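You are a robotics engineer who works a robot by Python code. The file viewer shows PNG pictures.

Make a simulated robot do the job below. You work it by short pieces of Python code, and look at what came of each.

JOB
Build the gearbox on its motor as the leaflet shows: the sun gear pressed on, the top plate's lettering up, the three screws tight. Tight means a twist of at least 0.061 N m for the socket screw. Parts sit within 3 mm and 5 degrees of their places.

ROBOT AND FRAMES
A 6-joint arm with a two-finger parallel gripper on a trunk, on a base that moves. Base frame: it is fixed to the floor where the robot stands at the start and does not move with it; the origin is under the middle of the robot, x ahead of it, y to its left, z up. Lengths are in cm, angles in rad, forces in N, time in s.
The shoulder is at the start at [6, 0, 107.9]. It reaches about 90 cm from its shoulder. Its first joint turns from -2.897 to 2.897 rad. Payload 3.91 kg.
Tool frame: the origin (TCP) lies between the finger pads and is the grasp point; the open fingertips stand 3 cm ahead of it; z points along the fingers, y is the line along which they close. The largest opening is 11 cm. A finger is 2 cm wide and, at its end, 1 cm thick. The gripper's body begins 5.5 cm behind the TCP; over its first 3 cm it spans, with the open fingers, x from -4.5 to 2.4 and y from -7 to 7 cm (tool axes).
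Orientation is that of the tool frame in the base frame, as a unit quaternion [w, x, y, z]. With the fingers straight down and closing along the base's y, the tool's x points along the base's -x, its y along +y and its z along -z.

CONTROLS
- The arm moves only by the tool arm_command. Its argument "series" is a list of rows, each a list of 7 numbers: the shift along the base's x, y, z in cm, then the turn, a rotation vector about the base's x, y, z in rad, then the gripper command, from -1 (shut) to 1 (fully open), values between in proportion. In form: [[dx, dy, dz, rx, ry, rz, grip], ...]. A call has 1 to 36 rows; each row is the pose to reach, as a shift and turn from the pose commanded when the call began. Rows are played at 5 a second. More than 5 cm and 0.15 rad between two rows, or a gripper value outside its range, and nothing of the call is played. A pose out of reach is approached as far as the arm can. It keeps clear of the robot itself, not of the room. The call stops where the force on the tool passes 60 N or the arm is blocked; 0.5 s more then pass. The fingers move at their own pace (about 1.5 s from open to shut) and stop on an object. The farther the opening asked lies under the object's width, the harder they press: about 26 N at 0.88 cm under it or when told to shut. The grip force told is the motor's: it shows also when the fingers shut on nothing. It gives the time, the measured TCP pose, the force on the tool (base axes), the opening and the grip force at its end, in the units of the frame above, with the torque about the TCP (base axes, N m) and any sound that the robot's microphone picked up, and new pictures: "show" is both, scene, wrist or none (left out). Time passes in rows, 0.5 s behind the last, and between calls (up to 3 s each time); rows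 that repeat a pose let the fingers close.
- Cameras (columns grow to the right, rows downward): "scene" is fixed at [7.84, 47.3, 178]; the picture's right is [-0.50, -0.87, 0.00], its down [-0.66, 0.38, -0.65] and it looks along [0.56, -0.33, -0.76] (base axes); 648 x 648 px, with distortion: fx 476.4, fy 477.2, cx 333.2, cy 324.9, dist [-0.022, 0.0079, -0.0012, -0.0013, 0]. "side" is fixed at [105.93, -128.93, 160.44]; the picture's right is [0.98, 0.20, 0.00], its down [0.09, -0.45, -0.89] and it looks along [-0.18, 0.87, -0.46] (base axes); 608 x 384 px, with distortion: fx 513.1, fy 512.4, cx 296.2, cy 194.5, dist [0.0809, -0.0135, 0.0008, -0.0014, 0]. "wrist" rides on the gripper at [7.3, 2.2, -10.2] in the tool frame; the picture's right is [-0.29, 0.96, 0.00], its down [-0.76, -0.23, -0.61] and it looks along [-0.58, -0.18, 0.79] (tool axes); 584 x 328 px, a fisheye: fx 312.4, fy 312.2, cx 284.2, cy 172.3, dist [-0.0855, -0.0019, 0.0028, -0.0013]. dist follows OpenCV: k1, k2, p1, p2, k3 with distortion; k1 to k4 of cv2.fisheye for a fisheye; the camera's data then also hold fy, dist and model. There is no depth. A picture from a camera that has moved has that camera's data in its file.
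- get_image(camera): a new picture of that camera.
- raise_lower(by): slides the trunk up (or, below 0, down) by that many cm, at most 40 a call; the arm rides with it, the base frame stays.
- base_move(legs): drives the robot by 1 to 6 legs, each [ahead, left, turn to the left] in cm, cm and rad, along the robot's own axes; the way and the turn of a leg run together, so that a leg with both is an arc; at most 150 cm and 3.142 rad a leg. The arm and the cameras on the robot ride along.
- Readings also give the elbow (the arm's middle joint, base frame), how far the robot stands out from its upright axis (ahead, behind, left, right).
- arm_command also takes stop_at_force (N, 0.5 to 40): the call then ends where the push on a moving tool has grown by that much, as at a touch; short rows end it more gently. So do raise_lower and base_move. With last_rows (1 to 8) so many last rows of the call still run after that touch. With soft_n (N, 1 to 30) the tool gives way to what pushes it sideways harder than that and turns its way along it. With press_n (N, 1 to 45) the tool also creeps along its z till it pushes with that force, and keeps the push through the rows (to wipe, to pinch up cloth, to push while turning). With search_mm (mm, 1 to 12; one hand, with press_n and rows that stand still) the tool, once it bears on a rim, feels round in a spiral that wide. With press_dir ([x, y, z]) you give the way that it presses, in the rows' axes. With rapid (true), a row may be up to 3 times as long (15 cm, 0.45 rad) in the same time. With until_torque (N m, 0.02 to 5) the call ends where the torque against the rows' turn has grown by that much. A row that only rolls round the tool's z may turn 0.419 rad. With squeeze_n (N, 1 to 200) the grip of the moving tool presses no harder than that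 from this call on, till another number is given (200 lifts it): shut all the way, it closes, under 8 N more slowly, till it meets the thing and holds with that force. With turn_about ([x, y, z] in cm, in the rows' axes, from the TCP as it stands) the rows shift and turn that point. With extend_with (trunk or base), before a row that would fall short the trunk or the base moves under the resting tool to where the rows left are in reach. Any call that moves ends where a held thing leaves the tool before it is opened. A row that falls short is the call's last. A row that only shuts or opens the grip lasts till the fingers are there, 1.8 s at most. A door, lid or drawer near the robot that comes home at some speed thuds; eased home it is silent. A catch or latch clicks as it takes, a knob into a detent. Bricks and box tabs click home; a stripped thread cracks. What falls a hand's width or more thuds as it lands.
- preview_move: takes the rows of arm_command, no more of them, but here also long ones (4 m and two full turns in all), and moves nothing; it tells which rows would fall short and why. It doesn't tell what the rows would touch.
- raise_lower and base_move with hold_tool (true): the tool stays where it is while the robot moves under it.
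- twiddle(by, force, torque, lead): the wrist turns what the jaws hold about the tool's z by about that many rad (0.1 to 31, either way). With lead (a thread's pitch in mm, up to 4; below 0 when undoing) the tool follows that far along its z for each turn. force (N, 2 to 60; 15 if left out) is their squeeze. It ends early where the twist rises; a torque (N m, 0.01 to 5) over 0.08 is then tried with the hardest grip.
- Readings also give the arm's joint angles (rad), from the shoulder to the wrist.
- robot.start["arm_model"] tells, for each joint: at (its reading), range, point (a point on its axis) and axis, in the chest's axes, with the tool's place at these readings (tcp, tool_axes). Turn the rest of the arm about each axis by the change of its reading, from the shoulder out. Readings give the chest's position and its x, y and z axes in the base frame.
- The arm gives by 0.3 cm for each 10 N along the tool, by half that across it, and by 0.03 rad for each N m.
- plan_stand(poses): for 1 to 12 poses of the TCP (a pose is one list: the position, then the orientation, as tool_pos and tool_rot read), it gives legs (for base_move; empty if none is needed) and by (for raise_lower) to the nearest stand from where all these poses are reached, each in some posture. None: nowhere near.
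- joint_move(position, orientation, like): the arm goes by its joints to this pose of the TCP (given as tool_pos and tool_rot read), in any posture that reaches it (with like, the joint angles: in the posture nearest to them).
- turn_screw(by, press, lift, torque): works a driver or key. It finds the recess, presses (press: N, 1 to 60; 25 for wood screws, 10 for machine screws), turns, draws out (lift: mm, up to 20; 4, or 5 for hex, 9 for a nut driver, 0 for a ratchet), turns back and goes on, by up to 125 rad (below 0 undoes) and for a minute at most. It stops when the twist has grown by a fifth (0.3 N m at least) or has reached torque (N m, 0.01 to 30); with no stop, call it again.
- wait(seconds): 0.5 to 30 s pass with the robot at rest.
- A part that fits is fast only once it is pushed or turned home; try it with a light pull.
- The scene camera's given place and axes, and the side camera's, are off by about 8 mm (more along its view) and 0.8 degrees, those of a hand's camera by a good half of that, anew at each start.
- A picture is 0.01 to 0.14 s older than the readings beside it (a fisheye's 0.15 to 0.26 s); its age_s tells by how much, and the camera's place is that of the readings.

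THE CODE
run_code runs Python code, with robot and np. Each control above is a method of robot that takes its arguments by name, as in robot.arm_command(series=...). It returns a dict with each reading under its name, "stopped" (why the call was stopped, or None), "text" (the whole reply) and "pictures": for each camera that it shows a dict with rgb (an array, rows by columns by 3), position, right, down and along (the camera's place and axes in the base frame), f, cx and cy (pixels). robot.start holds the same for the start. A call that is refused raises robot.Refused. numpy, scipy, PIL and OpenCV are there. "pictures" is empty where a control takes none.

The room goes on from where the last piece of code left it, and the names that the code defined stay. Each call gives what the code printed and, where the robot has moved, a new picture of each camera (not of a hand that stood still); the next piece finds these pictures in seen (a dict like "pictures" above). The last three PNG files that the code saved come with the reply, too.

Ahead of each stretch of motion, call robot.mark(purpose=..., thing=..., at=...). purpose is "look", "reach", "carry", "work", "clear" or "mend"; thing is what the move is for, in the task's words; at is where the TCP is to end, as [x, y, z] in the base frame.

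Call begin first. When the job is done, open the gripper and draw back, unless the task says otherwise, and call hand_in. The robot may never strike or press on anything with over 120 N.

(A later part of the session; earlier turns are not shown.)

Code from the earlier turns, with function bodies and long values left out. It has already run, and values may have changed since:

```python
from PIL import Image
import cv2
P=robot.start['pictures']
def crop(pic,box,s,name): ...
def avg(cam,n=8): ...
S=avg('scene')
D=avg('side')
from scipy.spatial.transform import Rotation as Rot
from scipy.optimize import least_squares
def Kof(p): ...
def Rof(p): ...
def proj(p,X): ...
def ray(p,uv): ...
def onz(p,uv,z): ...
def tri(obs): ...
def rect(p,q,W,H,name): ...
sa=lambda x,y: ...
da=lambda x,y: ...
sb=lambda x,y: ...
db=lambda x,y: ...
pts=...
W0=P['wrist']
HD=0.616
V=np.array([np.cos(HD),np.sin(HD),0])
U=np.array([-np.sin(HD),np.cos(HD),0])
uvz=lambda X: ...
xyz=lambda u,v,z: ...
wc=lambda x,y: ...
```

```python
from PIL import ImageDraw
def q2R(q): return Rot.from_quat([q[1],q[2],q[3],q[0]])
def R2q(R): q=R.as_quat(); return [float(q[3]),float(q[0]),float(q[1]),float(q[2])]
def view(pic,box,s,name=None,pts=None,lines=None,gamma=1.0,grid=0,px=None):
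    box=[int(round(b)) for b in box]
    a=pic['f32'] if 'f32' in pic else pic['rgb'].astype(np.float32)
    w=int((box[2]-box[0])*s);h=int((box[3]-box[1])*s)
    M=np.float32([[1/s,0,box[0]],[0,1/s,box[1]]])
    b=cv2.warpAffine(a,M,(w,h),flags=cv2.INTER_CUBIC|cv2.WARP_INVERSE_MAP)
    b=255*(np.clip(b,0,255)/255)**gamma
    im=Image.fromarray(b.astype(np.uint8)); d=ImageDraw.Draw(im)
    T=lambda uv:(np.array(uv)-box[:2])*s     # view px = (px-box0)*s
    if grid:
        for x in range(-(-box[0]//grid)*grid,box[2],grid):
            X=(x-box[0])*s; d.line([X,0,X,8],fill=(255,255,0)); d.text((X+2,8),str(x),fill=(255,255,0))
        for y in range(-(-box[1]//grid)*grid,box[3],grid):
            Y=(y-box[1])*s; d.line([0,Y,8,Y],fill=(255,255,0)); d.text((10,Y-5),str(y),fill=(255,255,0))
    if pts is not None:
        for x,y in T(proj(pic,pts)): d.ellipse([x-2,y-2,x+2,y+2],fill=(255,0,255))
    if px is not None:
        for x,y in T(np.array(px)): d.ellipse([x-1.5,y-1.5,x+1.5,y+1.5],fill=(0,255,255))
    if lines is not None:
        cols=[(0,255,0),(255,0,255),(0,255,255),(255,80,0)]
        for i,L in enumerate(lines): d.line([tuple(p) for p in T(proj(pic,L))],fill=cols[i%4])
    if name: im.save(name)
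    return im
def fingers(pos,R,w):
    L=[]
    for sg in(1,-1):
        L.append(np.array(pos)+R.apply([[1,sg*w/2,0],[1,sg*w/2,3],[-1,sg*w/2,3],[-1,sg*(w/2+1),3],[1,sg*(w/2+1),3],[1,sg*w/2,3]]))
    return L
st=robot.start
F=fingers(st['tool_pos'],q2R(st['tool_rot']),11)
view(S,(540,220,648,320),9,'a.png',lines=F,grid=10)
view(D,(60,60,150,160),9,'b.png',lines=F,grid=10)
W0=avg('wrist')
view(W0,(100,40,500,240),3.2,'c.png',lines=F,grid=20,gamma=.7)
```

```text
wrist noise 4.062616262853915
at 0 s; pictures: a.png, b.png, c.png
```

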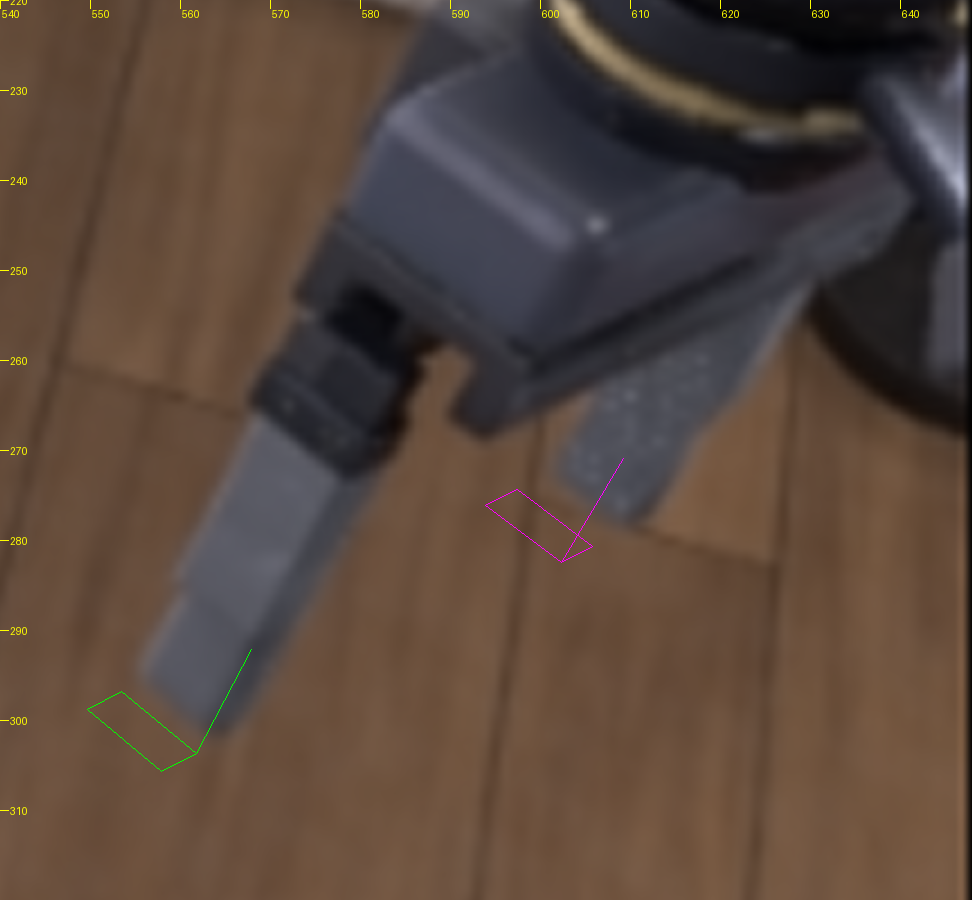

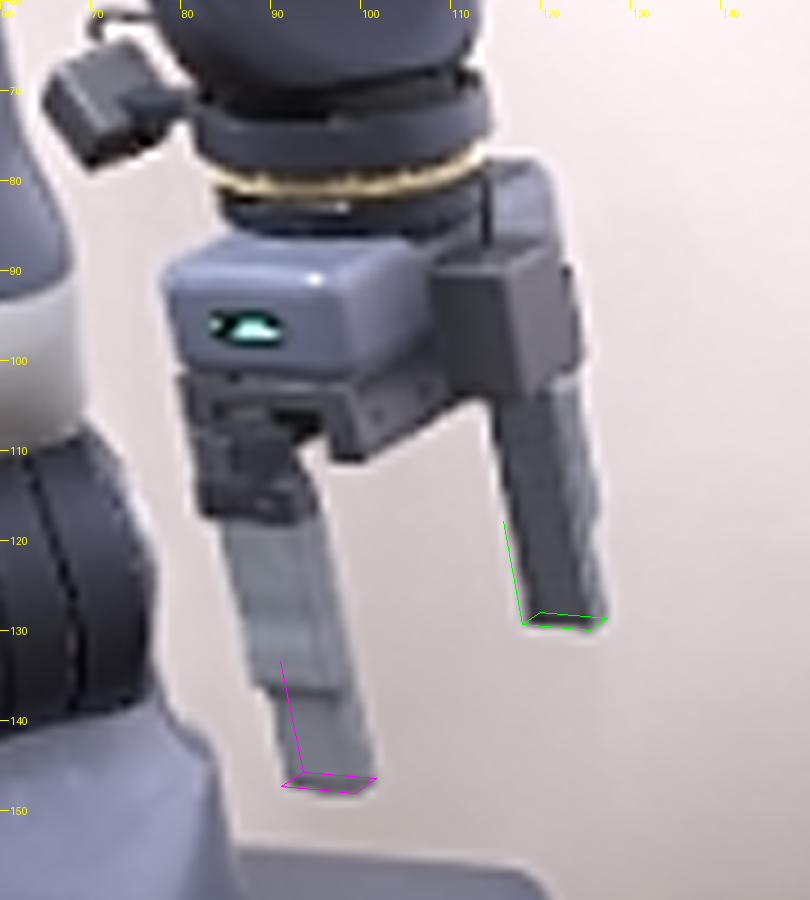

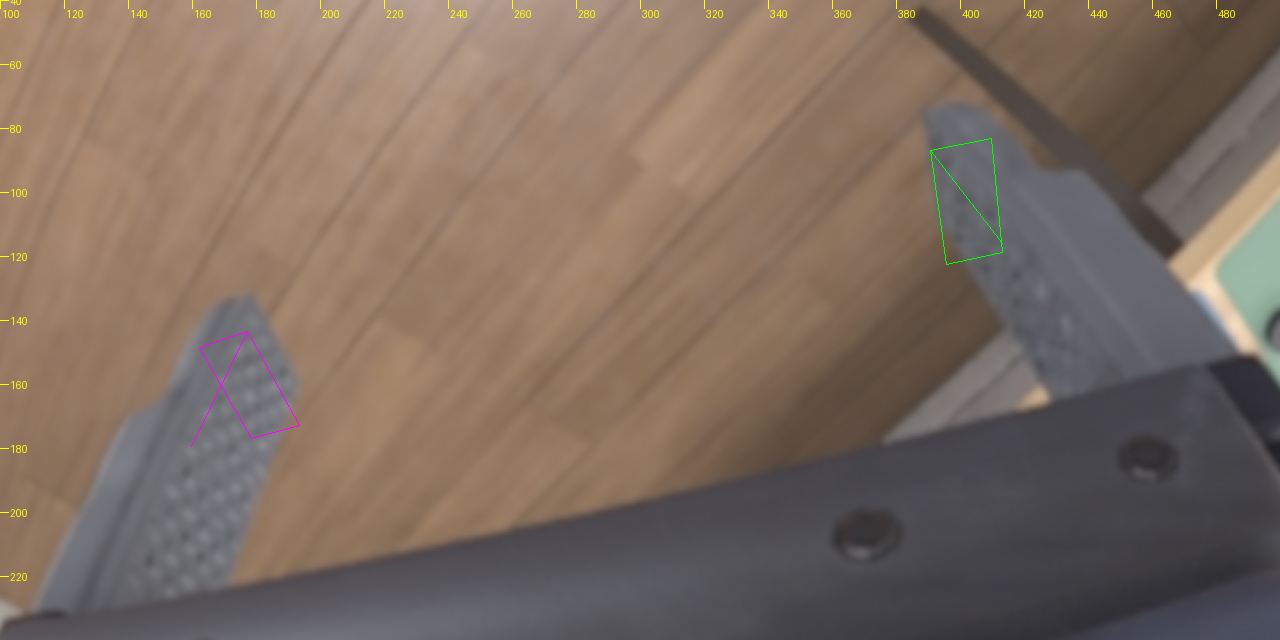

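```python
Rt0=q2R(st['tool_rot'])
WM_R0=Rt0.as_matrix().T@Rof(W0); WM_p0=Rt0.inv().apply(W0['position']-np.array(st['tool_pos']))
print(WM_R0,WM_p0)
WM_p0=np.array([7.3,2.2,-10.2])
CAL={'scene':np.zeros(6),'side':np.zeros(6),'wrist':np.zeros(6)}
S0=dict(S);D0=dict(D)
def withpose(p,pos,R):
    q=dict(p); q['position']=np.array(pos); q['right'],q['down'],q['along']=R[:,0],R[:,1],R[:,2]; return q
def fixcam(name,c=None,p=None):
    b=S0 if name=='scene' else D0; c=CAL[name] if c is None else c
    return withpose(p or b,b['position']+c[:3],Rof(b)@Rot.from_rotvec(c[3:]).as_matrix())
def wcam(p,c=None,d=None):
    c=CAL['wrist'] if c is None else c
    pos,R=p['tp'],p['tR']
    if d is None: d=p.get('d',np.zeros(6))
    pos=pos+d[:3]; R=Rot.from_rotvec(d[3:])*R
    return withpose(p,pos+R.apply(WM_p0+c[:3]),R.as_matrix()@WM_R0@Rot.from_rotvec(c[3:]).as_matrix())
W0['tp']=np.array(st['tool_pos']);W0['tR']=Rt0
WP={0:W0}
tw=lambda x:np.array(st['tool_pos'])+Rt0.apply(x)
OBS=[] # (cam,name,uv,sigma)
for k,(a,b) in pts.items():
    if k in('plate','ring'): continue
    OBS+=[('scene',k,a,.4),('side',k,b,.4)]
for k,w in {'planet1':wc(1196,214),'planet2':wc(1134,376),'b3':wc(1163,256),'black':wc(1103,315),'brass':wc(1140,324)}.items(): OBS.append((0,k,w,.7))
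KNOWN={'f1':tw([-1,6.5,3]),'f2':tw([1,6.5,3]),'f3':tw([-1,-5.5,3]),'f4':tw([1,-5.5,3]),'f5':tw([1,5.5,3])}
OBS+=[('scene','f1',(555,295),1),('scene','f2',(563.5,303),1),('scene','f3',(600.7,273.5),1),('scene','f4',(609.5,279.5),1)]
for k in('f1','f2','f3','f4'): OBS.append(('side',k,proj(D0,KNOWN[k])[0]+[.2,.5],1))
OBS+=[(0,'f5',(387,74),1.2),(0,'f2',(405.5,70.5),1.5),(0,'f4',(178.5,130.5),1.2),(0,'f3',(194.5,159.5),1.2)]
OBS+=[(0,'leg',(386,44),1.5),('scene','leg',(320,479),1.5)]
ZK={'leg':(0,.1)}
PT={}
def bundle(extra=None,verbose=True,sp=.04,sr=.0015):
    names=sorted({o[1] for o in OBS if o[1] not in KNOWN}); ws=sorted({o[0] for o in OBS if not isinstance(o[0],str)})
    getcam=lambda c: fixcam(c) if isinstance(c,str) else wcam(WP[c])
    for n in names:
        if n not in PT: PT[n]=tri([(getcam(o[0]),o[2]) for o in OBS if o[1]==n])[0]
    x0=np.concatenate([CAL['scene'],CAL['side'],CAL['wrist']]+[WP[w].get('d',np.zeros(6)) for w in ws]+[PT[n] for n in names])
    by={}
    for o in OBS: by.setdefault(o[0],[]).append(o)
    def unpack(x):
        cams={'scene':fixcam('scene',x[:6]),'side':fixcam('side',x[6:12])}
        for i,w in enumerate(ws): cams[w]=wcam(WP[w],x[12:18],x[18+6*i:24+6*i])
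        X=dict(zip(names,x[18+6*len(ws):].reshape(-1,3))); X.update(KNOWN); return cams,X
    def res(x):
        cams,X=unpack(x); r=[]
        for c,os in by.items():
            r.append(((proj(cams[c],[X[o[1]] for o in os])-np.array([o[2] for o in os]))/np.array([o[3] for o in os])[:,None]).ravel())
        r+= [x[:3]/.8,x[3:6]/.012,x[6:9]/.8,x[9:12]/.012,x[12:15]/.45,x[15:18]/.008]
        for i,w in enumerate(ws):
            m=WP[w].get('loose',1); r+=[x[18+6*i:21+6*i]/sp/m,x[21+6*i:24+6*i]/sr/m]
        r.append([(X[k][2]-z)/s for k,(z,s) in ZK.items()])
        if extra: r.append(extra(X))
        return np.concatenate(r)
    s=least_squares(res,x0,loss='soft_l1',f_scale=2,x_scale='jac'); x=s.x
    CAL['scene'],CAL['side'],CAL['wrist']=x[:6].copy(),x[6:12].copy(),x[12:18].copy()
    for i,w in enumerate(ws): WP[w]['d']=x[18+6*i:24+6*i].copy()
    cams,X=unpack(x)
    for n in names: PT[n]=X[n].copy()
    sd=np.sqrt(np.diag(np.linalg.pinv(s.jac.T@s.jac)))
    if verbose:
        print('cost',s.cost)
        for i,k in enumerate(CAL): print(k,CAL[k][:3],np.degrees(CAL[k][3:]),'+-',sd[6*i:6*i+3],np.degrees(sd[6*i+3:6*i+6]))
        for o in OBS:
            e=proj(cams[o[0]],X[o[1]])[0]-o[2]
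            if np.linalg.norm(e)>2.5*o[3]: print('  res',o[0],o[1],e)
        for n,e in zip(names,sd[18+6*len(ws):].reshape(-1,3)): print(n,PT[n],'uv',uvz(PT[n])[:2],'+-',e)
def ex(X):
    z=lambda k:X[k][2]
    return np.array([z('planet1')-z('planet2'),z('planet1')-z('planet3'),z('b1')-z('b2'),z('b1')-z('b3'),z('pinA')-z('pinB'),z('pinA')-z('pinC'),z('scr1')-z('scr2'),z('scr1')-z('scr3')])/.02
bundle(ex)
print('edge',uvz(onz(fixcam('scene'),(350,357),PT['planet1'][2]-1)),uvz(onz(wcam(W0),wc(1027,265),PT['planet1'][2]-1)))
```

```text
[[-0.29 -0.76 -0.58]
 [ 0.96 -0.23 -0.17]
 [-0.   -0.61  0.79]] [  7.19   2.14 -10.1 ]
cost 13.035389694870553
scene [ 0.95 -0.29 -1.39] [-0.71  0.06 -0.98] +- [0.45 0.56 0.58] [0.25 0.29 0.23]
side [ 0.31 -0.08  0.49] [-0.18 -0.1   0.1 ] +- [0.63 0.59 0.45] [0.18 0.23 0.27]
wrist [-0.36 -0.37 -0.55] [-0.36  0.83  0.42] +- [0.1  0.11 0.1 ] [0.34 0.32 0.24]
b1 [48.96 51.54 83.33] uv [13.78 69.74] +- [0.33 0.55 0.36]
b2 [74.84 43.87 83.33] uv [-7.44 86.43] +- [0.36 0.54 0.36]
b3 [67.   25.48 83.33] uv [-17.92  69.41] +- [0.28 0.43 0.36]
black [72.53 16.8  83.17] uv [-28.19  68.91] +- [0.28 0.4  0.33]
brass [75.09 22.98 83.16] uv [-24.63  74.56] +- [0.3  0.43 0.36]
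keybend [119.19 -17.43  83.53] uv [-83.09  87.22] +- [0.44 0.49 0.42]
keyshort [121.94 -15.66  83.42] uv [-83.24  90.49] +- [0.46 0.5  0.43]
keytip [113.71 -10.05  83.39] uv [-73.9  87. ] +- [0.42 0.47 0.41]
leg [72.52 14.62 -0.  ] uv [-29.97  67.64] +- [0.84 0.78 0.1 ]
pinA [102.62  -8.32  90.44] uv [-66.08  78.95] +- [0.36 0.42 0.33]
pinB [100.45 -13.09  90.44] uv [-68.72  74.43] +- [0.35 0.41 0.33]
pinC [97.42 -8.85 90.44] uv [-63.51  74.4 ] +- [0.34 0.4  0.33]
planet1 [62.45 30.46 83.39] uv [-11.22  68.57] +- [0.28 0.44 0.35]
planet2 [82.32 23.52 83.39] uv [-28.36  80.77] +- [0.33 0.45 0.35]
planet3 [111.56 -36.24  83.39] uv [-94.04  70.11] +- [0.42 0.44 0.35]
redtop [92.64  3.06 87.08] uv [-51.03  77.38] +- [0.33 0.41 0.35]
scr1 [106.45 -21.44  83.89] uv [-79.   74.5] +- [0.38 0.43 0.36]
scr2 [108.33 -24.06  83.89] uv [-82.23  74.52] +- [0.39 0.43 0.36]
scr3 [110.23 -26.57  83.88] uv [-85.38  74.62] +- [0.4  0.44 0.36]
shaft [100.19 -10.18  90.09] uv [-66.2   75.89] +- [0.35 0.41 0.34]
sun [88.55 10.59 83.39] uv [-42.52  78.39] +- [0.33 0.43 0.36]
edge [-30.79  58.93  82.39] [-32.29  56.53  82.39]
at 0 s; pictures: none, as the robot has not moved
```

```python
LOG=[]
def rd(r,show=True):
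    global cur
    cur=r; LOG.append({k:v for k,v in r.items() if k!='pictures'})
    if show:
        R=q2R(r['tool_rot']); xa=R.apply([1,0,0]); za=R.apply([0,0,1])
        print('t',r['clock'],'pos',r['tool_pos'],'yaw %.2f'%np.degrees(np.arctan2(-xa[1],-xa[0])),'tilt',np.degrees(za[:2]),'F',r['force'],'M',r['moment'],'w',r['width'],'g',r['grip_force'],'stop',r['stopped'])
        ex_={k:v for k,v in r.items() if k not in st}
        if ex_: print('   ',ex_)
    return r
T=xyz(-41,24,0); th=HD
Vm=np.array([[np.sin(th),-(1-np.cos(th))],[1-np.cos(th),np.sin(th)]])/th
leg=np.linalg.solve(Vm,T[:2]); print(leg)
robot.mark(purpose='reach',thing='sun gear',at=[88.55,10.59,85.9])
r=rd(robot.base_move(legs=[[float(leg[0]),float(leg[1]),th],[9.5,0,0]]))
print(r['text']); b=r['robot x, y, heading']; print(uvz([b[0],b[1],0]))
```

```text
[ 35.86 -32.3 ]
t 3.9 pos [96.67, -12.39, 117.74] yaw 34.55 tilt [-0.11 -0.03] F [-0.1, 0.4, 0.4] M [0.0, 0.01, -0.01] w 11.0 g 0.1 stop None
clock: 3.9
tool_pos: [96.67, -12.39, 117.74]
tool_rot: [-0.001, -0.297, 0.955, 0.0]
force: [-0.1, 0.4, 0.4]
moment: [0.0, 0.01, -0.01]
width: 11.0
grip_force: 0.1
joint angles: [0.625, 0.284, 0.0, 1.358, 0.0, 1.499, -0.625]
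elbow: [63.25, -11.63, 143.69]
trunk travel left (down, up): [-51.9, 7.1]
robot x, y, heading: [51.07, -15.01, 0.605]
stands out: [44.4, 29.6, 29.6, 30.8]
chest position: [51.16, -14.95, 107.99]
chest axes: [[0.8237, 0.5671, -0.0005], [-0.5671, 0.8237, 0.0], [0.0004, 0.0003, 1.0]]
[-41.76  33.01   0.  ]
at 4 s; pictures: scene, wrist, side
```

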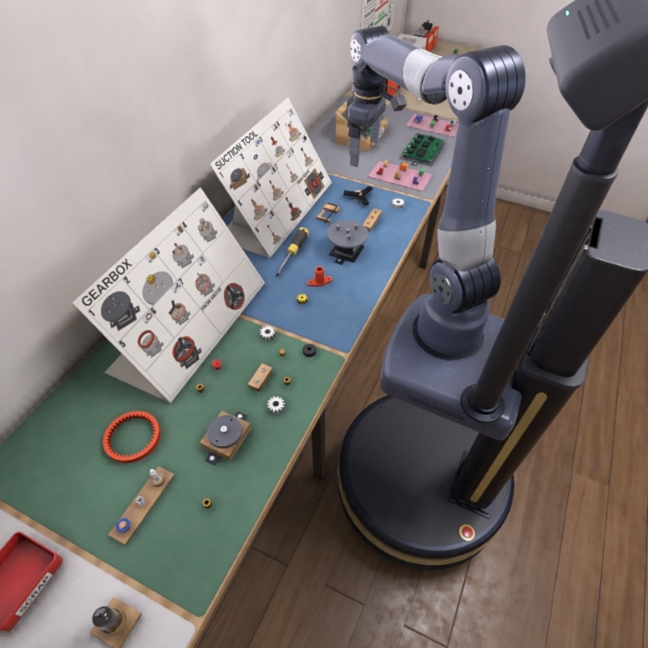

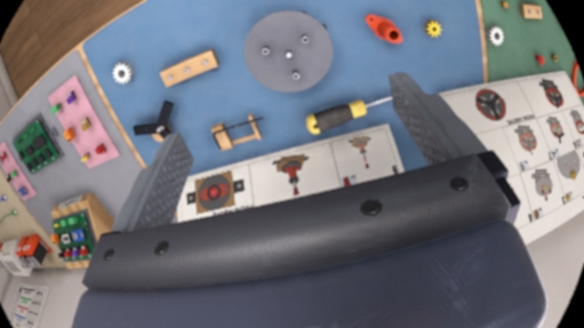

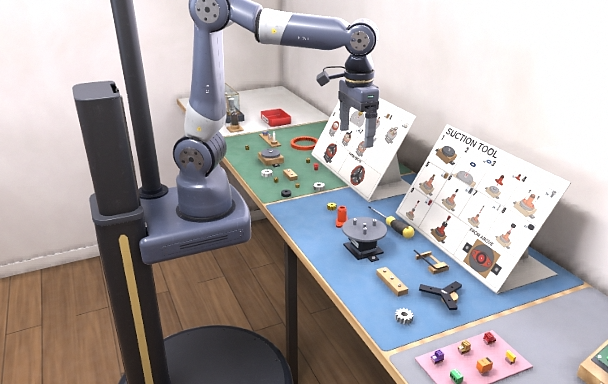

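```python
AM=st['arm_model']
def fk(r):
    Rm=np.eye(3);t=np.zeros(3)
    for q,a,p,ax in zip(r['joint angles'],AM['at'],AM['point'],AM['axis']):
        ax=np.array(ax,float)
        if np.linalg.norm(ax)<.5: continue
        Rj=Rot.from_rotvec(ax/np.linalg.norm(ax)*(q-a)).as_matrix(); p=np.array(p)
        t=t+Rm@(p-Rj@p); Rm=Rm@Rj
    return Rm@np.array(AM['tcp'])+t, Rm@np.array(AM['tool_axes']).T
def snap(n=12,quiet=False):
    ps=[robot.get_image(camera='wrist')['pictures']['wrist'] for i in range(n)]
    q=dict(ps[-1]); q['f32']=np.mean([p['rgb'].astype(np.float32) for p in ps],0); q['rgb']=np.clip(q['f32']+.5,0,255).astype(np.uint8)
    Rc=Rot.from_matrix(Rof(q)@WM_R0.T); q['cp']=q['position']-Rc.apply(WM_p0); q['cR']=Rc
    q['tp']=np.array(cur['tool_pos']); q['tR']=q2R(cur['tool_rot']); q['r']=LOG[-1]
    k=max(WP)+1; WP[k]=q
    if not quiet: print('snap',k,'cam-derived tcp diff',q['cp']-q['tp'],np.degrees((Rc*q['tR'].inv()).as_rotvec()),'spread',np.std([p['position'] for p in ps],0))
    return k
k=snap()
print(seen['wrist']['position'],WP[k]['position'])
p,R=fk(cur); print(np.array(cur['chest position'])+np.array(cur['chest axes']).T@p)
view(wcam(WP[k]),(100,0,340,170),5.4,'a.png',pts=list(PT.values()),grid=10)
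view(wcam(WP[k]),(344,0,584,240),5,'b.png',pts=list(PT.values()),grid=10)
```

```text
snap 1 cam-derived tcp diff [ 0.14 -0.21  0.02] [ 0.11 -0.06 -0.17] spread [0. 0. 0.]
[ 89.55 -14.92 127.96] [ 89.55 -14.92 127.96]
[ 96.7  -12.47 117.9 ]
at 4 s; pictures: a.png, b.png
```

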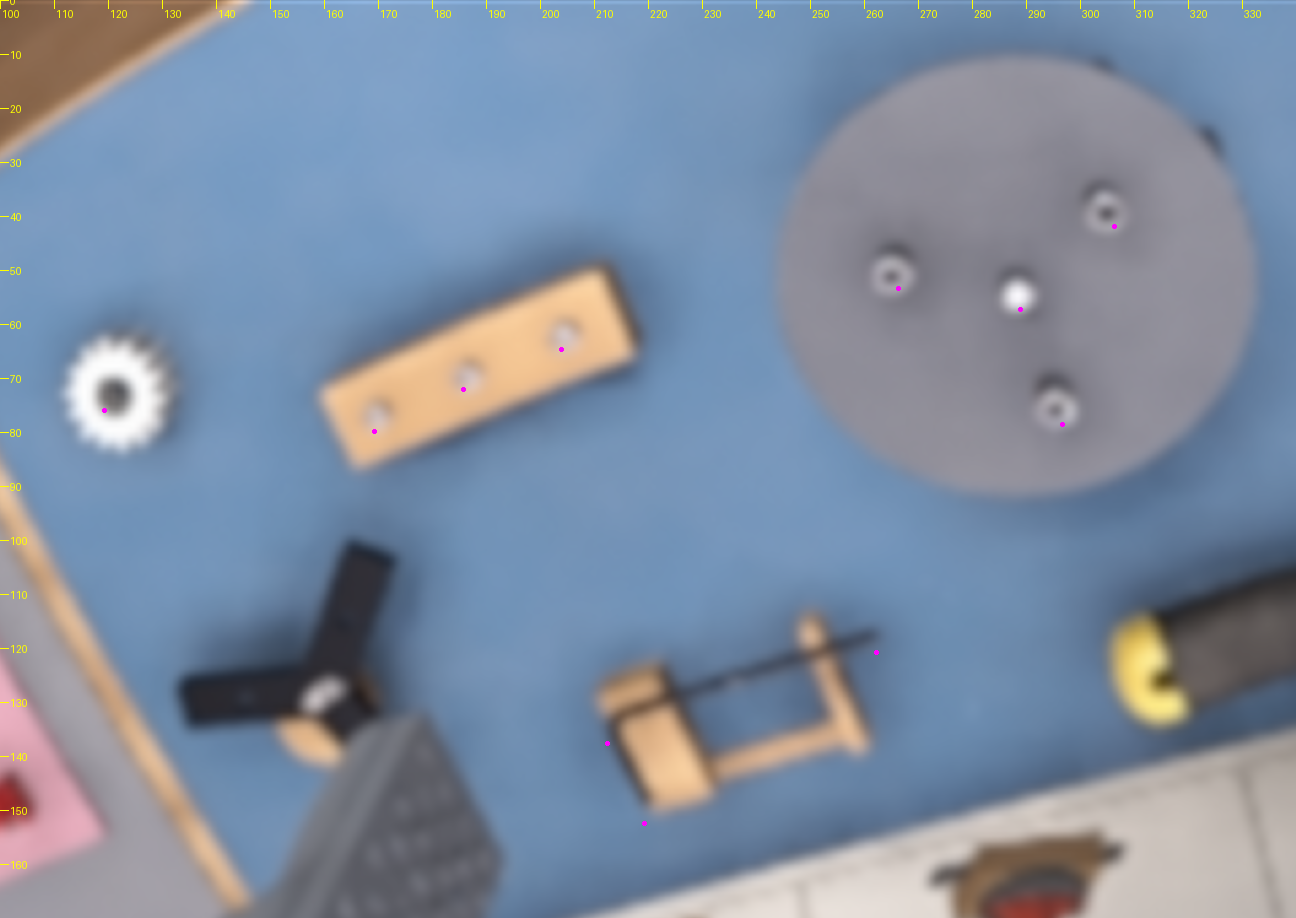

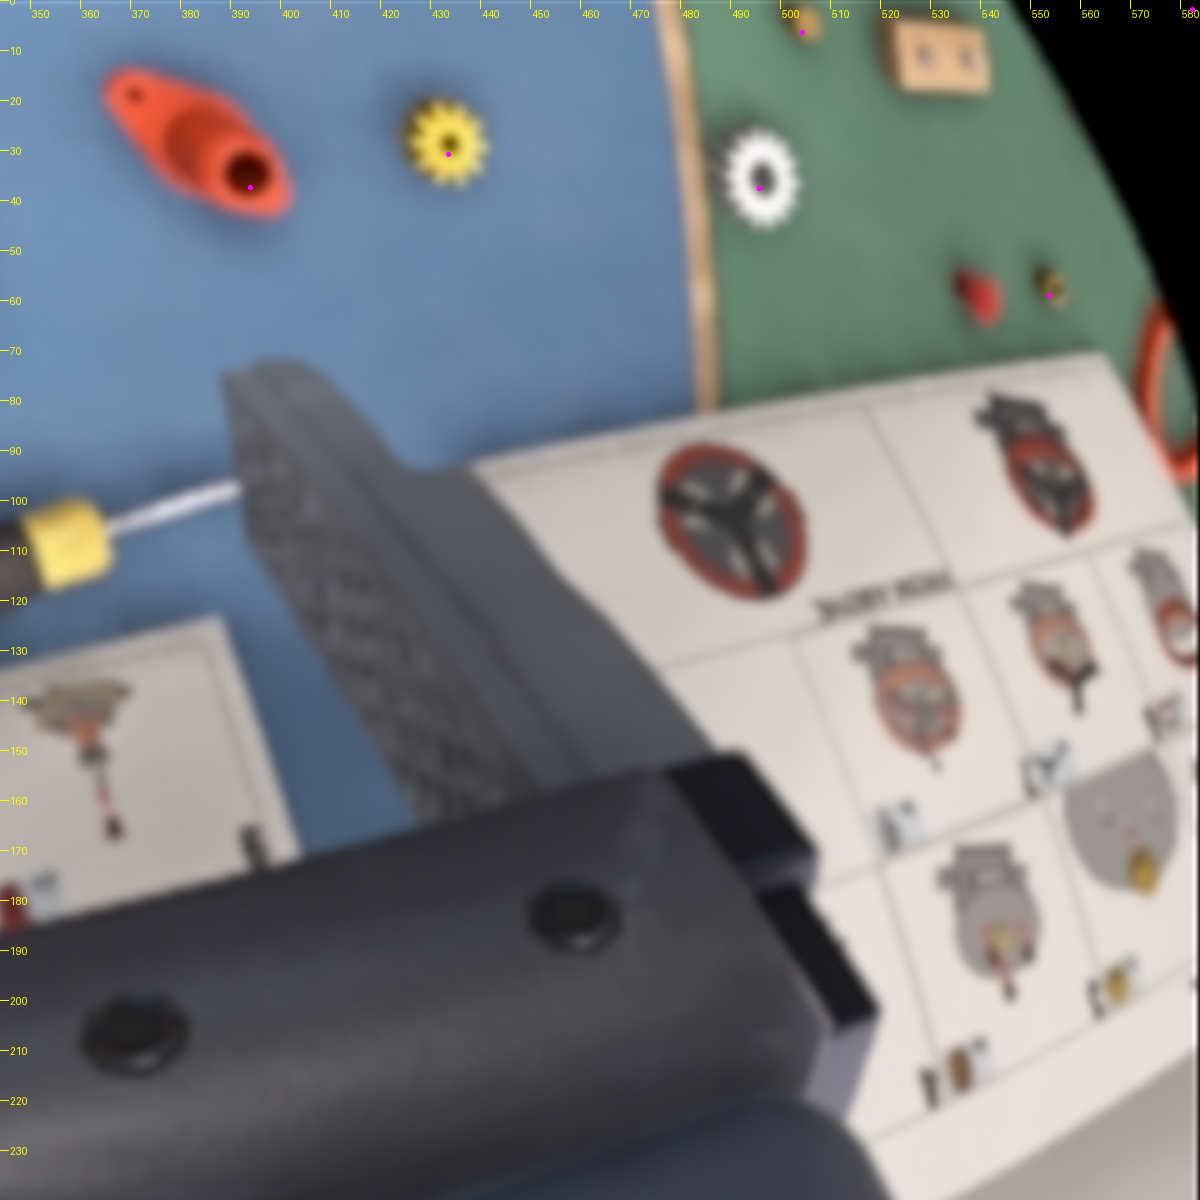

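```python
a_=np.arctan2(2.2,7.3); e_=np.arctan2(.6068,.7948)
rr=np.array([-np.sin(a_),np.cos(a_),0]); al=np.array([-np.cos(a_)*np.sin(e_),-np.sin(a_)*np.sin(e_),np.cos(e_)]); WM_R0=np.stack([rr,np.cross(al,rr),al],1); print(WM_R0)
def campose(q):
    Rc=Rot.from_matrix(Rof(q)@WM_R0.T); return q['position']-Rc.apply(WM_p0),Rc
for q in WP.values(): q['tp'],q['tR']=campose(q); q['d']=np.zeros(6)
def snap(n=12):
    ps=[robot.get_image(camera='wrist')['pictures']['wrist'] for i in range(n)]
    q=dict(ps[-1]); q['f32']=np.mean([p['rgb'].astype(np.float32) for p in ps],0); q['rgb']=np.clip(q['f32']+.5,0,255).astype(np.uint8)
    q['tp'],q['tR']=campose(q); q['r']=LOG[-1]
    k=max(WP)+1; WP[k]=q
    print('snap',k,'tcp',q['tp'],'yaw %.2f'%yawof(q['tR']),'tilt',np.degrees(q['tR'].apply([0,0,1])[:2]),'reading diff',np.array(cur['tool_pos'])-q['tp'])
    return k
def pose(): return campose(robot.get_image(camera='wrist')['pictures']['wrist'])
def yawof(R): xa=R.apply([1,0,0]); return np.degrees(np.arctan2(-xa[1],-xa[0]))
RD=Rot.from_quat([0,1,0,0])
def Ryaw(y): return Rot.from_euler('z',y,degrees=True)*RD
G=lambda w:float(np.clip(w/11*2-1,-1,1))
GW=11.0
from scipy.interpolate import PchipInterpolator
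def plan(way,R=None,w=None,speed=18,rs=.55,nmin=2,hold=0,wspan=(0,1),rspan=(0,1)):
    p0,R0=pose(); way=np.atleast_2d(np.array(way,float)); Pp=np.vstack([p0,way])
    if R is None: R=R0
    elif not isinstance(R,Rot): R=Ryaw(R)
    rv=(R*R0.inv()).as_rotvec()
    s=np.r_[0,np.cumsum(np.maximum(np.linalg.norm(np.diff(Pp,axis=0),axis=1),1e-4))]; f=PchipInterpolator(s,Pp)
    n=int(max(nmin,np.ceil(s[-1]/speed*5*1.3),np.ceil(np.linalg.norm(rv)/rs*5*1.3/(rspan[1]-rspan[0]))))
    def prof(t,a=.23):
        t=np.clip(t,0,1); vm=1/(1-a)
        return np.where(t<a,vm*t*t/2/a,np.where(t>1-a,1-vm*(1-t)**2/2/a,vm*(t-a/2)))
    t=np.arange(1,n+1)/n; w=GW if w is None else w
    rows=[[*(f(prof(ti)*s[-1])-p0),*(rv*prof((ti-rspan[0])/(rspan[1]-rspan[0]))),G(GW+(w-GW)*np.clip((ti-wspan[0])/(wspan[1]-wspan[0]),0,1))] for ti in t]
    rows+=[rows[-1]]*hold
    return [[float(x) for x in r] for r in rows],w
def go(way,R=None,w=None,speed=18,rs=.55,nmin=2,hold=0,wspan=(0,1),rspan=(0,1),**kw):
    global GW
    rows,w=plan(way,R,w,speed,rs,nmin,hold,wspan,rspan)
    assert len(rows)<=36,len(rows)
    r=rd(robot.arm_command(series=rows,**kw)); GW=w; return r
tw=lambda x:WP[0]['tp']+WP[0]['tR'].apply(x)
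KNOWN={'f1':tw([-1,6.5,3]),'f2':tw([1,6.5,3]),'f3':tw([-1,-5.5,3]),'f4':tw([1,-5.5,3]),'f5':tw([1,5.5,3])}
A=lambda x,y:(100+x/5.4,y/5.4); B=lambda x,y:(344+x/5,y/5)
for n,uv in {'shaft':A(1017,296),'pinA':A(1056,410),'pinB':A(892,276),'pinC':A(1106,213),'planet3':A(114,396),'scr1':A(563,337),'scr2':A(468,377),'scr3':A(377,416),'keytip':A(878,633),'sun':B(449,143),'planet2':B(763,178),'redtop':B(247,173),'b2':B(1054,289)}.items(): OBS.append((1,n,uv,.4))
OBS=[(c,n,uv,1.5 if n in('keybend','keyshort') else s) for c,n,uv,s in OBS]
bundle(ex,sp=.02,sr=.0005)
p0,R0=pose()
for n,X in {'ring':xyz(9,87,85.5),'b1':PT['b1']+[0,0,2.5],'plate':xyz(-92,82.5,86.5),'platehi':xyz(-92,82.5,98),'p3':PT['planet3']+[0,0,2.5]}.items():
    print(n,robot.preview_move(series=[[*map(float,X-p0),0,0,0,1]])['text'])
```

```text
[[-0.29 -0.76 -0.58]
 [ 0.96 -0.23 -0.18]
 [ 0.   -0.61  0.79]]
cost 19.284011555189444
scene [ 1.2  -0.46 -1.88] [-0.65  0.18 -1.02] +- [0.26 0.45 0.27] [0.13 0.23 0.15]
side [ 0.85 -0.27  0.43] [-0.28 -0.25  0.36] +- [0.49 0.28 0.36] [0.12 0.19 0.16]
wrist [-0.3  -0.18 -0.5 ] [-0.77  0.44  0.08] +- [0.08 0.06 0.09] [0.25 0.13 0.13]
b1 [49.12 51.11 83.04] uv [13.34 69.63] +- [0.19 0.19 0.2 ]
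b2 [74.99 43.47 83.04] uv [-7.85 86.32] +- [0.2  0.16 0.2 ]
b3 [67.14 25.07 83.04] uv [-18.32  69.28] +- [0.17 0.14 0.2 ]
black [72.68 16.4  82.87] uv [-28.6   68.79] +- [0.17 0.13 0.21]
brass [75.23 22.57 82.83] uv [-25.05  74.44] +- [0.18 0.14 0.22]
keybend [119.35 -17.9   83.19] uv [-83.57  87.07] +- [0.37 0.45 0.45]
keyshort [122.1  -16.14  83.06] uv [-83.72  90.34] +- [0.38 0.45 0.46]
keytip [113.83 -10.5   83.02] uv [-74.34  86.84] +- [0.18 0.12 0.24]
leg [72.75 13.75 -0.01] uv [-30.81  67.33] +- [0.74 0.55 0.1 ]
pinA [102.82  -8.82  90.12] uv [-66.6   78.83] +- [0.13 0.09 0.2 ]
pinB [100.67 -13.58  90.12] uv [-69.25  74.32] +- [0.13 0.09 0.2 ]
pinC [97.63 -9.35 90.12] uv [-64.03  74.28] +- [0.12 0.08 0.2 ]
planet1 [62.6  30.05 83.07] uv [-11.64  68.45] +- [0.17 0.15 0.18]
planet2 [82.43 23.15 83.07] uv [-28.73  80.66] +- [0.17 0.12 0.18]
planet3 [111.7  -36.61  83.07] uv [-94.42  70.02] +- [0.19 0.16 0.18]
redtop [92.77  2.61 86.74] uv [-51.47  77.23] +- [0.13 0.1  0.21]
scr1 [106.65 -21.89  83.58] uv [-79.49  74.4 ] +- [0.16 0.12 0.19]
scr2 [108.52 -24.46  83.58] uv [-82.66  74.44] +- [0.17 0.13 0.19]
scr3 [110.39 -27.05  83.58] uv [-85.86  74.47] +- [0.17 0.14 0.19]
shaft [100.38 -10.61  89.77] uv [-66.66  75.8 ] +- [0.13 0.09 0.21]
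sun [88.69 10.2  83.08] uv [-42.92  78.28] +- [0.15 0.11 0.21]
ring every row is in reach
b1 every row is in reach
plate every row is in reach
platehi every row is in reach
p3 every row is in reach
at 4 s; pictures: scene, wrist, side
```

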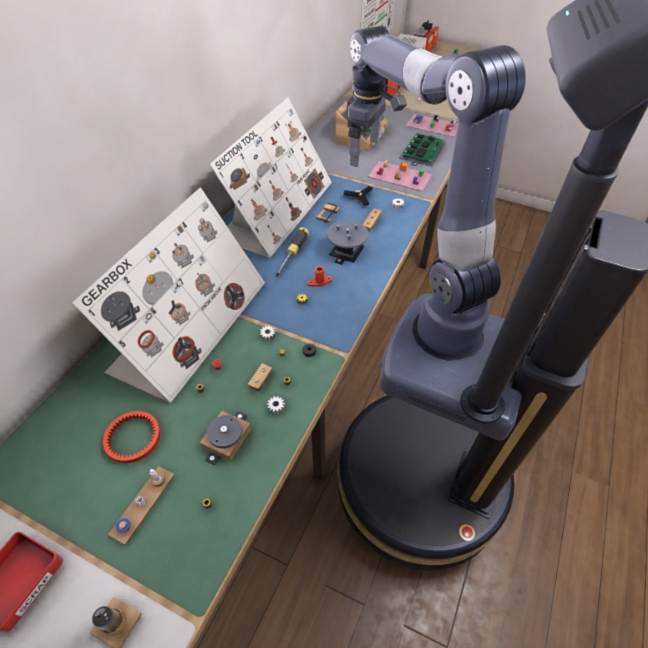

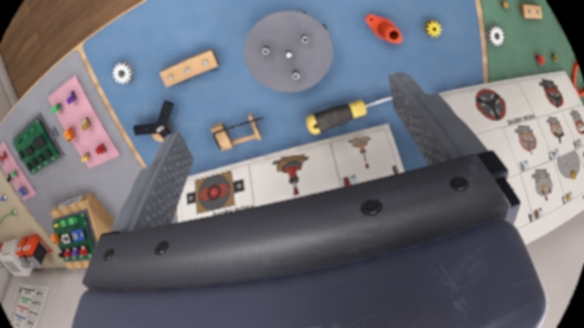

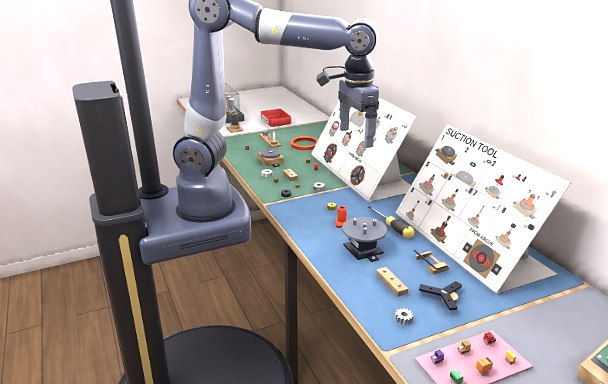

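```python
YAW0=np.degrees(HD)
robot.mark(purpose='reach',thing='sun gear',at=[88.69,10.2,85.4])
go(xyz(-63.5,77,97),YAW0,7.5,hold=1)
k2=snap()
go([xyz(-52,77.8,94.5),[88.69,10.2,89.5]],YAW0,4.4,hold=1)
k3=snap()
view(wcam(WP[k2]),(130,0,350,160),5.5,'a.png',pts=list(PT.values()),grid=10)
view(wcam(WP[k3]),(230,40,330,140),10,'b.png',pts=list(PT.values()),grid=10)
```

```text
t 6.5 pos [99.52, -7.38, 97.18] yaw 35.17 tilt [-0.14  0.07] F [0.4, -0.1, 0.0] M [-0.04, -0.01, 0.04] w 7.47 g 0.0 stop None
    {"joints allow a turn about the tool's z of": [3.491, -2.443]}
snap 2 tcp [99.53 -7.35 97.08] yaw 35.08 tilt [-0.05  0.1 ] reading diff [-0.01 -0.03  0.1 ]
t 8.6 pos [88.46, 10.57, 89.44] yaw 35.53 tilt [-0.   -0.36] F [0.8, -0.4, 0.1] M [0.01, -0.01, -0.01] w 4.38 g 0.1 stop None
    {"joints allow a turn about the tool's z of": [2.967, -2.967]}
snap 3 tcp [88.47 10.53 89.36] yaw 35.48 tilt [ 0.07 -0.46] reading diff [-0.01  0.04  0.08]
at 9 s; pictures: scene, wrist, side, a.png, b.png
```

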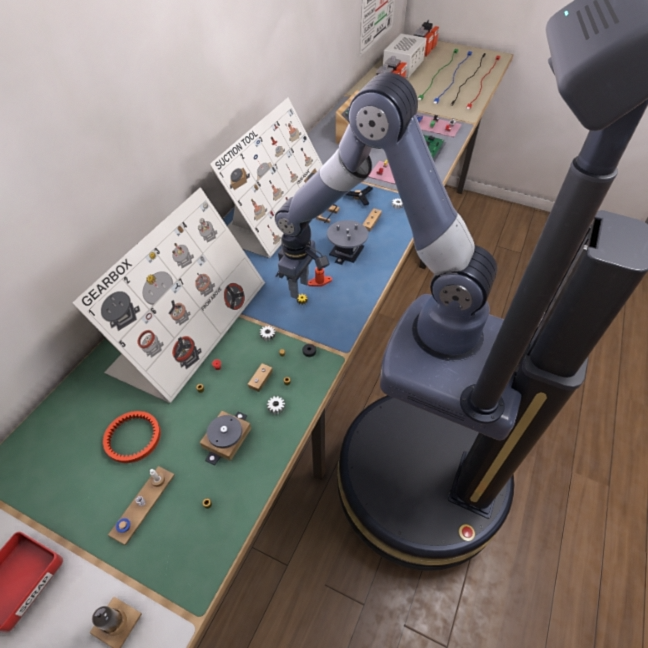

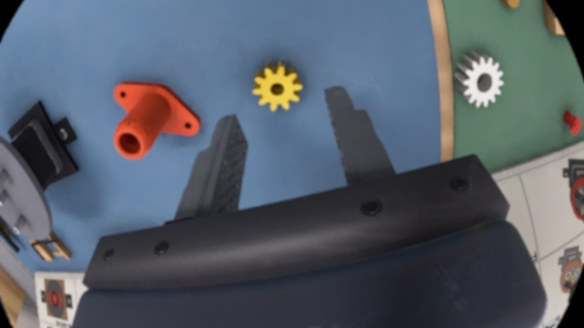

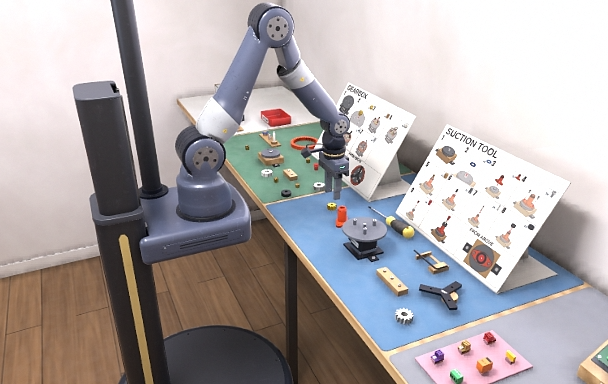

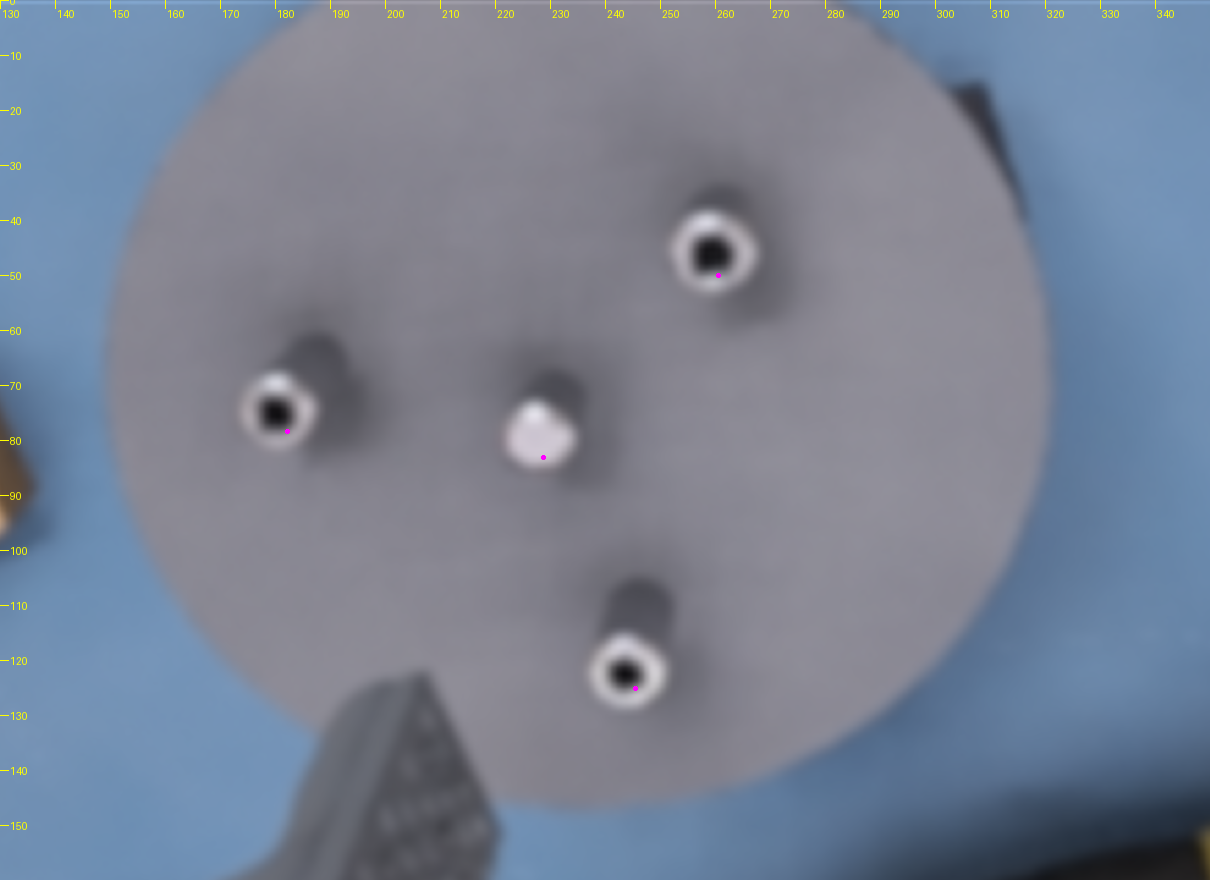

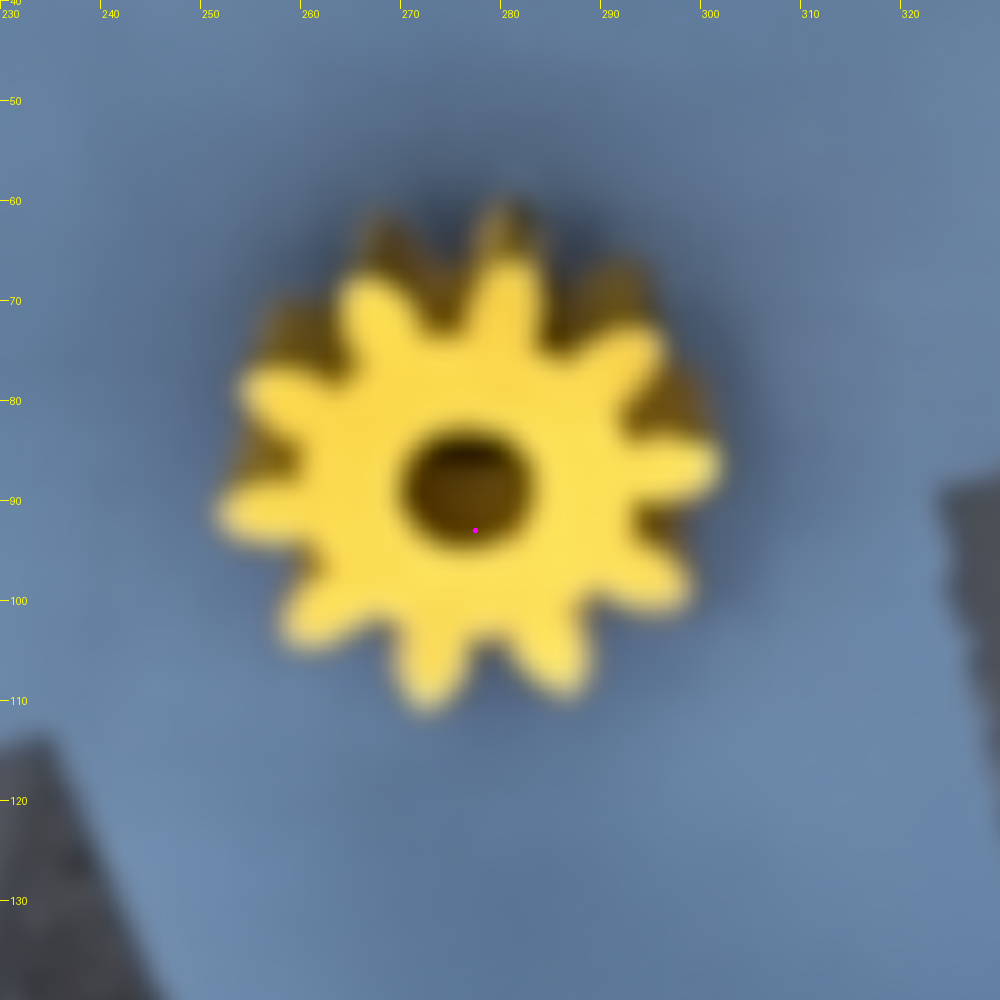

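```python
k4=snap()
from scipy.ndimage import map_coordinates, gaussian_filter
def ortho(cam,c,half,res=.01,name=None,gamma=1,circles=(),stretch=False):
    n=int(2*half/res); g=(np.arange(n)-(n-1)/2)*res
    X,Y=np.meshgrid(c[0]+g,c[1]-g); uv=proj(cam,np.c_[X.ravel(),Y.ravel(),np.full(n*n,c[2])]).astype(np.float32)
    im=cv2.remap(cam['f32'],uv[:,0].reshape(n,n),uv[:,1].reshape(n,n),cv2.INTER_CUBIC)
    if stretch: lo,hi=np.percentile(im,[.3,99.7]); im=(im-lo)/(hi-lo)*255
    im=Image.fromarray((255*(np.clip(im,0,255)/255)**gamma).astype(np.uint8)); d=ImageDraw.Draw(im)
    for x,y,r in circles:
        a=(x-c[0])/res+(n-1)/2;b=(c[1]-y)/res+(n-1)/2; d.ellipse([a-r/res,b-r/res,a+r/res,b+r/res],outline=(255,0,255))
    if name: im.save(name)
    return im
def tile(ims,name,cols=3):
    w=max(i.width for i in ims);h=max(i.height for i in ims);cols=min(cols,len(ims));rows=-(-len(ims)//cols)
    o=Image.new('RGB',(w*cols,h*rows))
    for j,i in enumerate(ims): o.paste(i,(j%cols*w,j//cols*h))
    o.save(name)
def samp(cam,X,ch):
    uv=proj(cam,X); return map_coordinates(ch,[uv[:,1],uv[:,0]],order=3,mode='nearest')
GRAY=np.array([1/3,1/3,1/3])
def fitcirc(cam,c,r,sign=1,wt=GRAY,dr=.12,arc=(0,360),n=48,fixr=False,img=None):
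    ch=cam['f32']@np.array(wt) if img is None else img; c=np.array(c,float)
    a=np.radians(np.linspace(*arc,n,endpoint=False)) if len(arc)==2 else np.radians(arc); n=len(a)
    for it in range(4):
        rs=r+np.linspace(-dr,dr,41)
        X=np.stack([c[0]+np.cos(a)[:,None]*rs,c[1]+np.sin(a)[:,None]*rs,np.full((n,41),c[2])],-1)
        g=sign*np.gradient(samp(cam,X.reshape(-1,3),ch).reshape(n,41),axis=1); m=g.max(1)
        w=np.clip(g-.7*m[:,None],0,None)+1e-12; re=(w*rs).sum(1)/w.sum(1)
        E=c[:2]+np.c_[np.cos(a),np.sin(a)]*re[:,None]; ww=np.clip(m/np.median(m),0,1)
        s=least_squares(lambda x:np.r_[ww*(np.linalg.norm(E-x[:2],axis=1)-(r if fixr else x[2])),1e-3*(x[2]-r)],[c[0],c[1],r],loss='cauchy',f_scale=.015)
        c[:2]=s.x[:2]; r=s.x[2]
    return c,r,np.median(abs(s.fun))
def fitgear(cam,c,N,rp,wt=GRAY,arc=None,img=None,band=.2,inner=False):
    # fit centre & phase by maximising N-fold symmetric agreement with a tooth template
    ch=cam['f32']@np.array(wt) if img is None else img
    g=np.arange(-rp-.6,rp+.6,.025 if rp<3 else .04); X,Y=np.meshgrid(g,g); X=X.ravel();Y=Y.ravel(); r=np.hypot(X,Y); m=(r>rp-.5)&(r<rp+.45)
    if arc is not None: m&=arc(X,Y)
    X=X[m];Y=Y[m]; I=samp(cam,np.c_[X+c[0],Y+c[1],np.full(len(X),c[2])],ch)
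    hi=np.percentile(I,85); lo=np.percentile(I,30); I=np.clip((I-lo)/(hi-lo),0,1)
    def mod(x):
        dx=X-x[0];dy=Y-x[1];r=np.hypot(dx,dy);t=(np.arctan2(dy,dx)-x[2]+np.pi/N)%(2*np.pi/N)-np.pi/N
        e=(r-x[3])*(-1 if inner else 1); d=np.maximum(np.minimum((x[4]-.33*e-.45*e*e*(not inner)-abs(t)*r),.24-e),-.31-e)
        return 1/(1+np.exp(-d/x[5]))
    best=min(np.arange(12)*2*np.pi/N/12,key=lambda p:np.sum((mod([0,0,p,rp,.16,.04])-I)**2))
    s=least_squares(lambda x:mod(x)-I,[0,0,best,rp,.16,.04],loss='soft_l1',f_scale=.2)
    return np.array([c[0]+s.x[0],c[1]+s.x[1],c[2]]),np.degrees(s.x[2])%(360/N),s.x[3:],np.std(s.fun)
def addobs(k,n,X,s=.25):
    global OBS
    OBS=[o for o in OBS if not(o[0]==k and o[1]==n)]; OBS.append((k,n,proj(wcam(WP[k]),X)[0],s))
np.set_printoptions(precision=3,suppress=True,linewidth=160)
c2=wcam(WP[2])
for n,uv in {'pinA':(130+626/5.5,674/5.5),'pinB':(130+276/5.5,413/5.5),'pinC':(130+712/5.5,254/5.5)}.items():
    c,r,e=fitcirc(c2,onz(c2,uv,90.1),.2); print(n,c,r,e); addobs(2,n,c)
c,r,e=fitcirc(c2,onz(c2,(228,79),89.8),.33,-1); print(c,r,e); addobs(2,'shaft',c,.5)
for k in (3,4):
    cm=wcam(WP[k]); c,r,e=fitcirc(cm,onz(cm,(276.6,88.8),83.08),.38,wt=[.5,.5,0],dr=.2); print(c,r,e,proj(cm,c)); print(fitgear(cm,c,10,1.25,[1,0,0]))
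    if k==4: addobs(k,'sun',c)
    c,ph,pp,e=fitgear(cm,onz(cm,(484,82),83.08),14,1.75,[1,0,0]); print(c,ph,pp,e)
    if k==4: addobs(k,'planet2',c)
view(wcam(WP[4]),(0,0,584,328),2.2,'a.png',grid=20)
tile([ortho(cm,c,2.5),ortho(cm,onz(cm,(276.6,88.8),83.08),2.5)],'b.png')
```

```text
snap 4 tcp [88.47 10.53 89.36] yaw 35.48 tilt [ 0.07 -0.46] reading diff [-0.01  0.04  0.08]
pinA [102.68   -8.985  90.1  ] 0.18705068679295445 0.0023071539050285254
pinB [100.484 -13.762  90.1  ] 0.1985191668484848 0.0048915320686165175
pinC [97.414 -9.489 90.1  ] 0.20748314320398992 0.006741100198380173
[100.122 -10.724  89.8  ] 0.3745219503591155 0.013006718796238992
[88.448 10.067 83.08 ] 0.37956311398286363 0.004259463096017657 [[276.717  88.997]]
(array([88.442, 10.062, 83.08 ]), np.float64(7.6826876242874285), array([1.2  , 0.213, 0.044]), np.float64(0.07223342530957806))
[82.226 22.973 83.08 ] 15.052317004931062 [1.702 0.226 0.048] 0.08901639547884241
[88.448 10.067 83.08 ] 0.3794664229797309 0.004883505865273381 [[276.727  88.989]]
(array([88.442, 10.062, 83.08 ]), np.float64(7.6859128156111085), array([1.201, 0.214, 0.044]), np.float64(0.07211149818760873))
[82.226 22.973 83.08 ] 15.05589843937252 [1.703 0.228 0.048] 0.0890571739323062
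at 9 s; pictures: a.png, b.png
```

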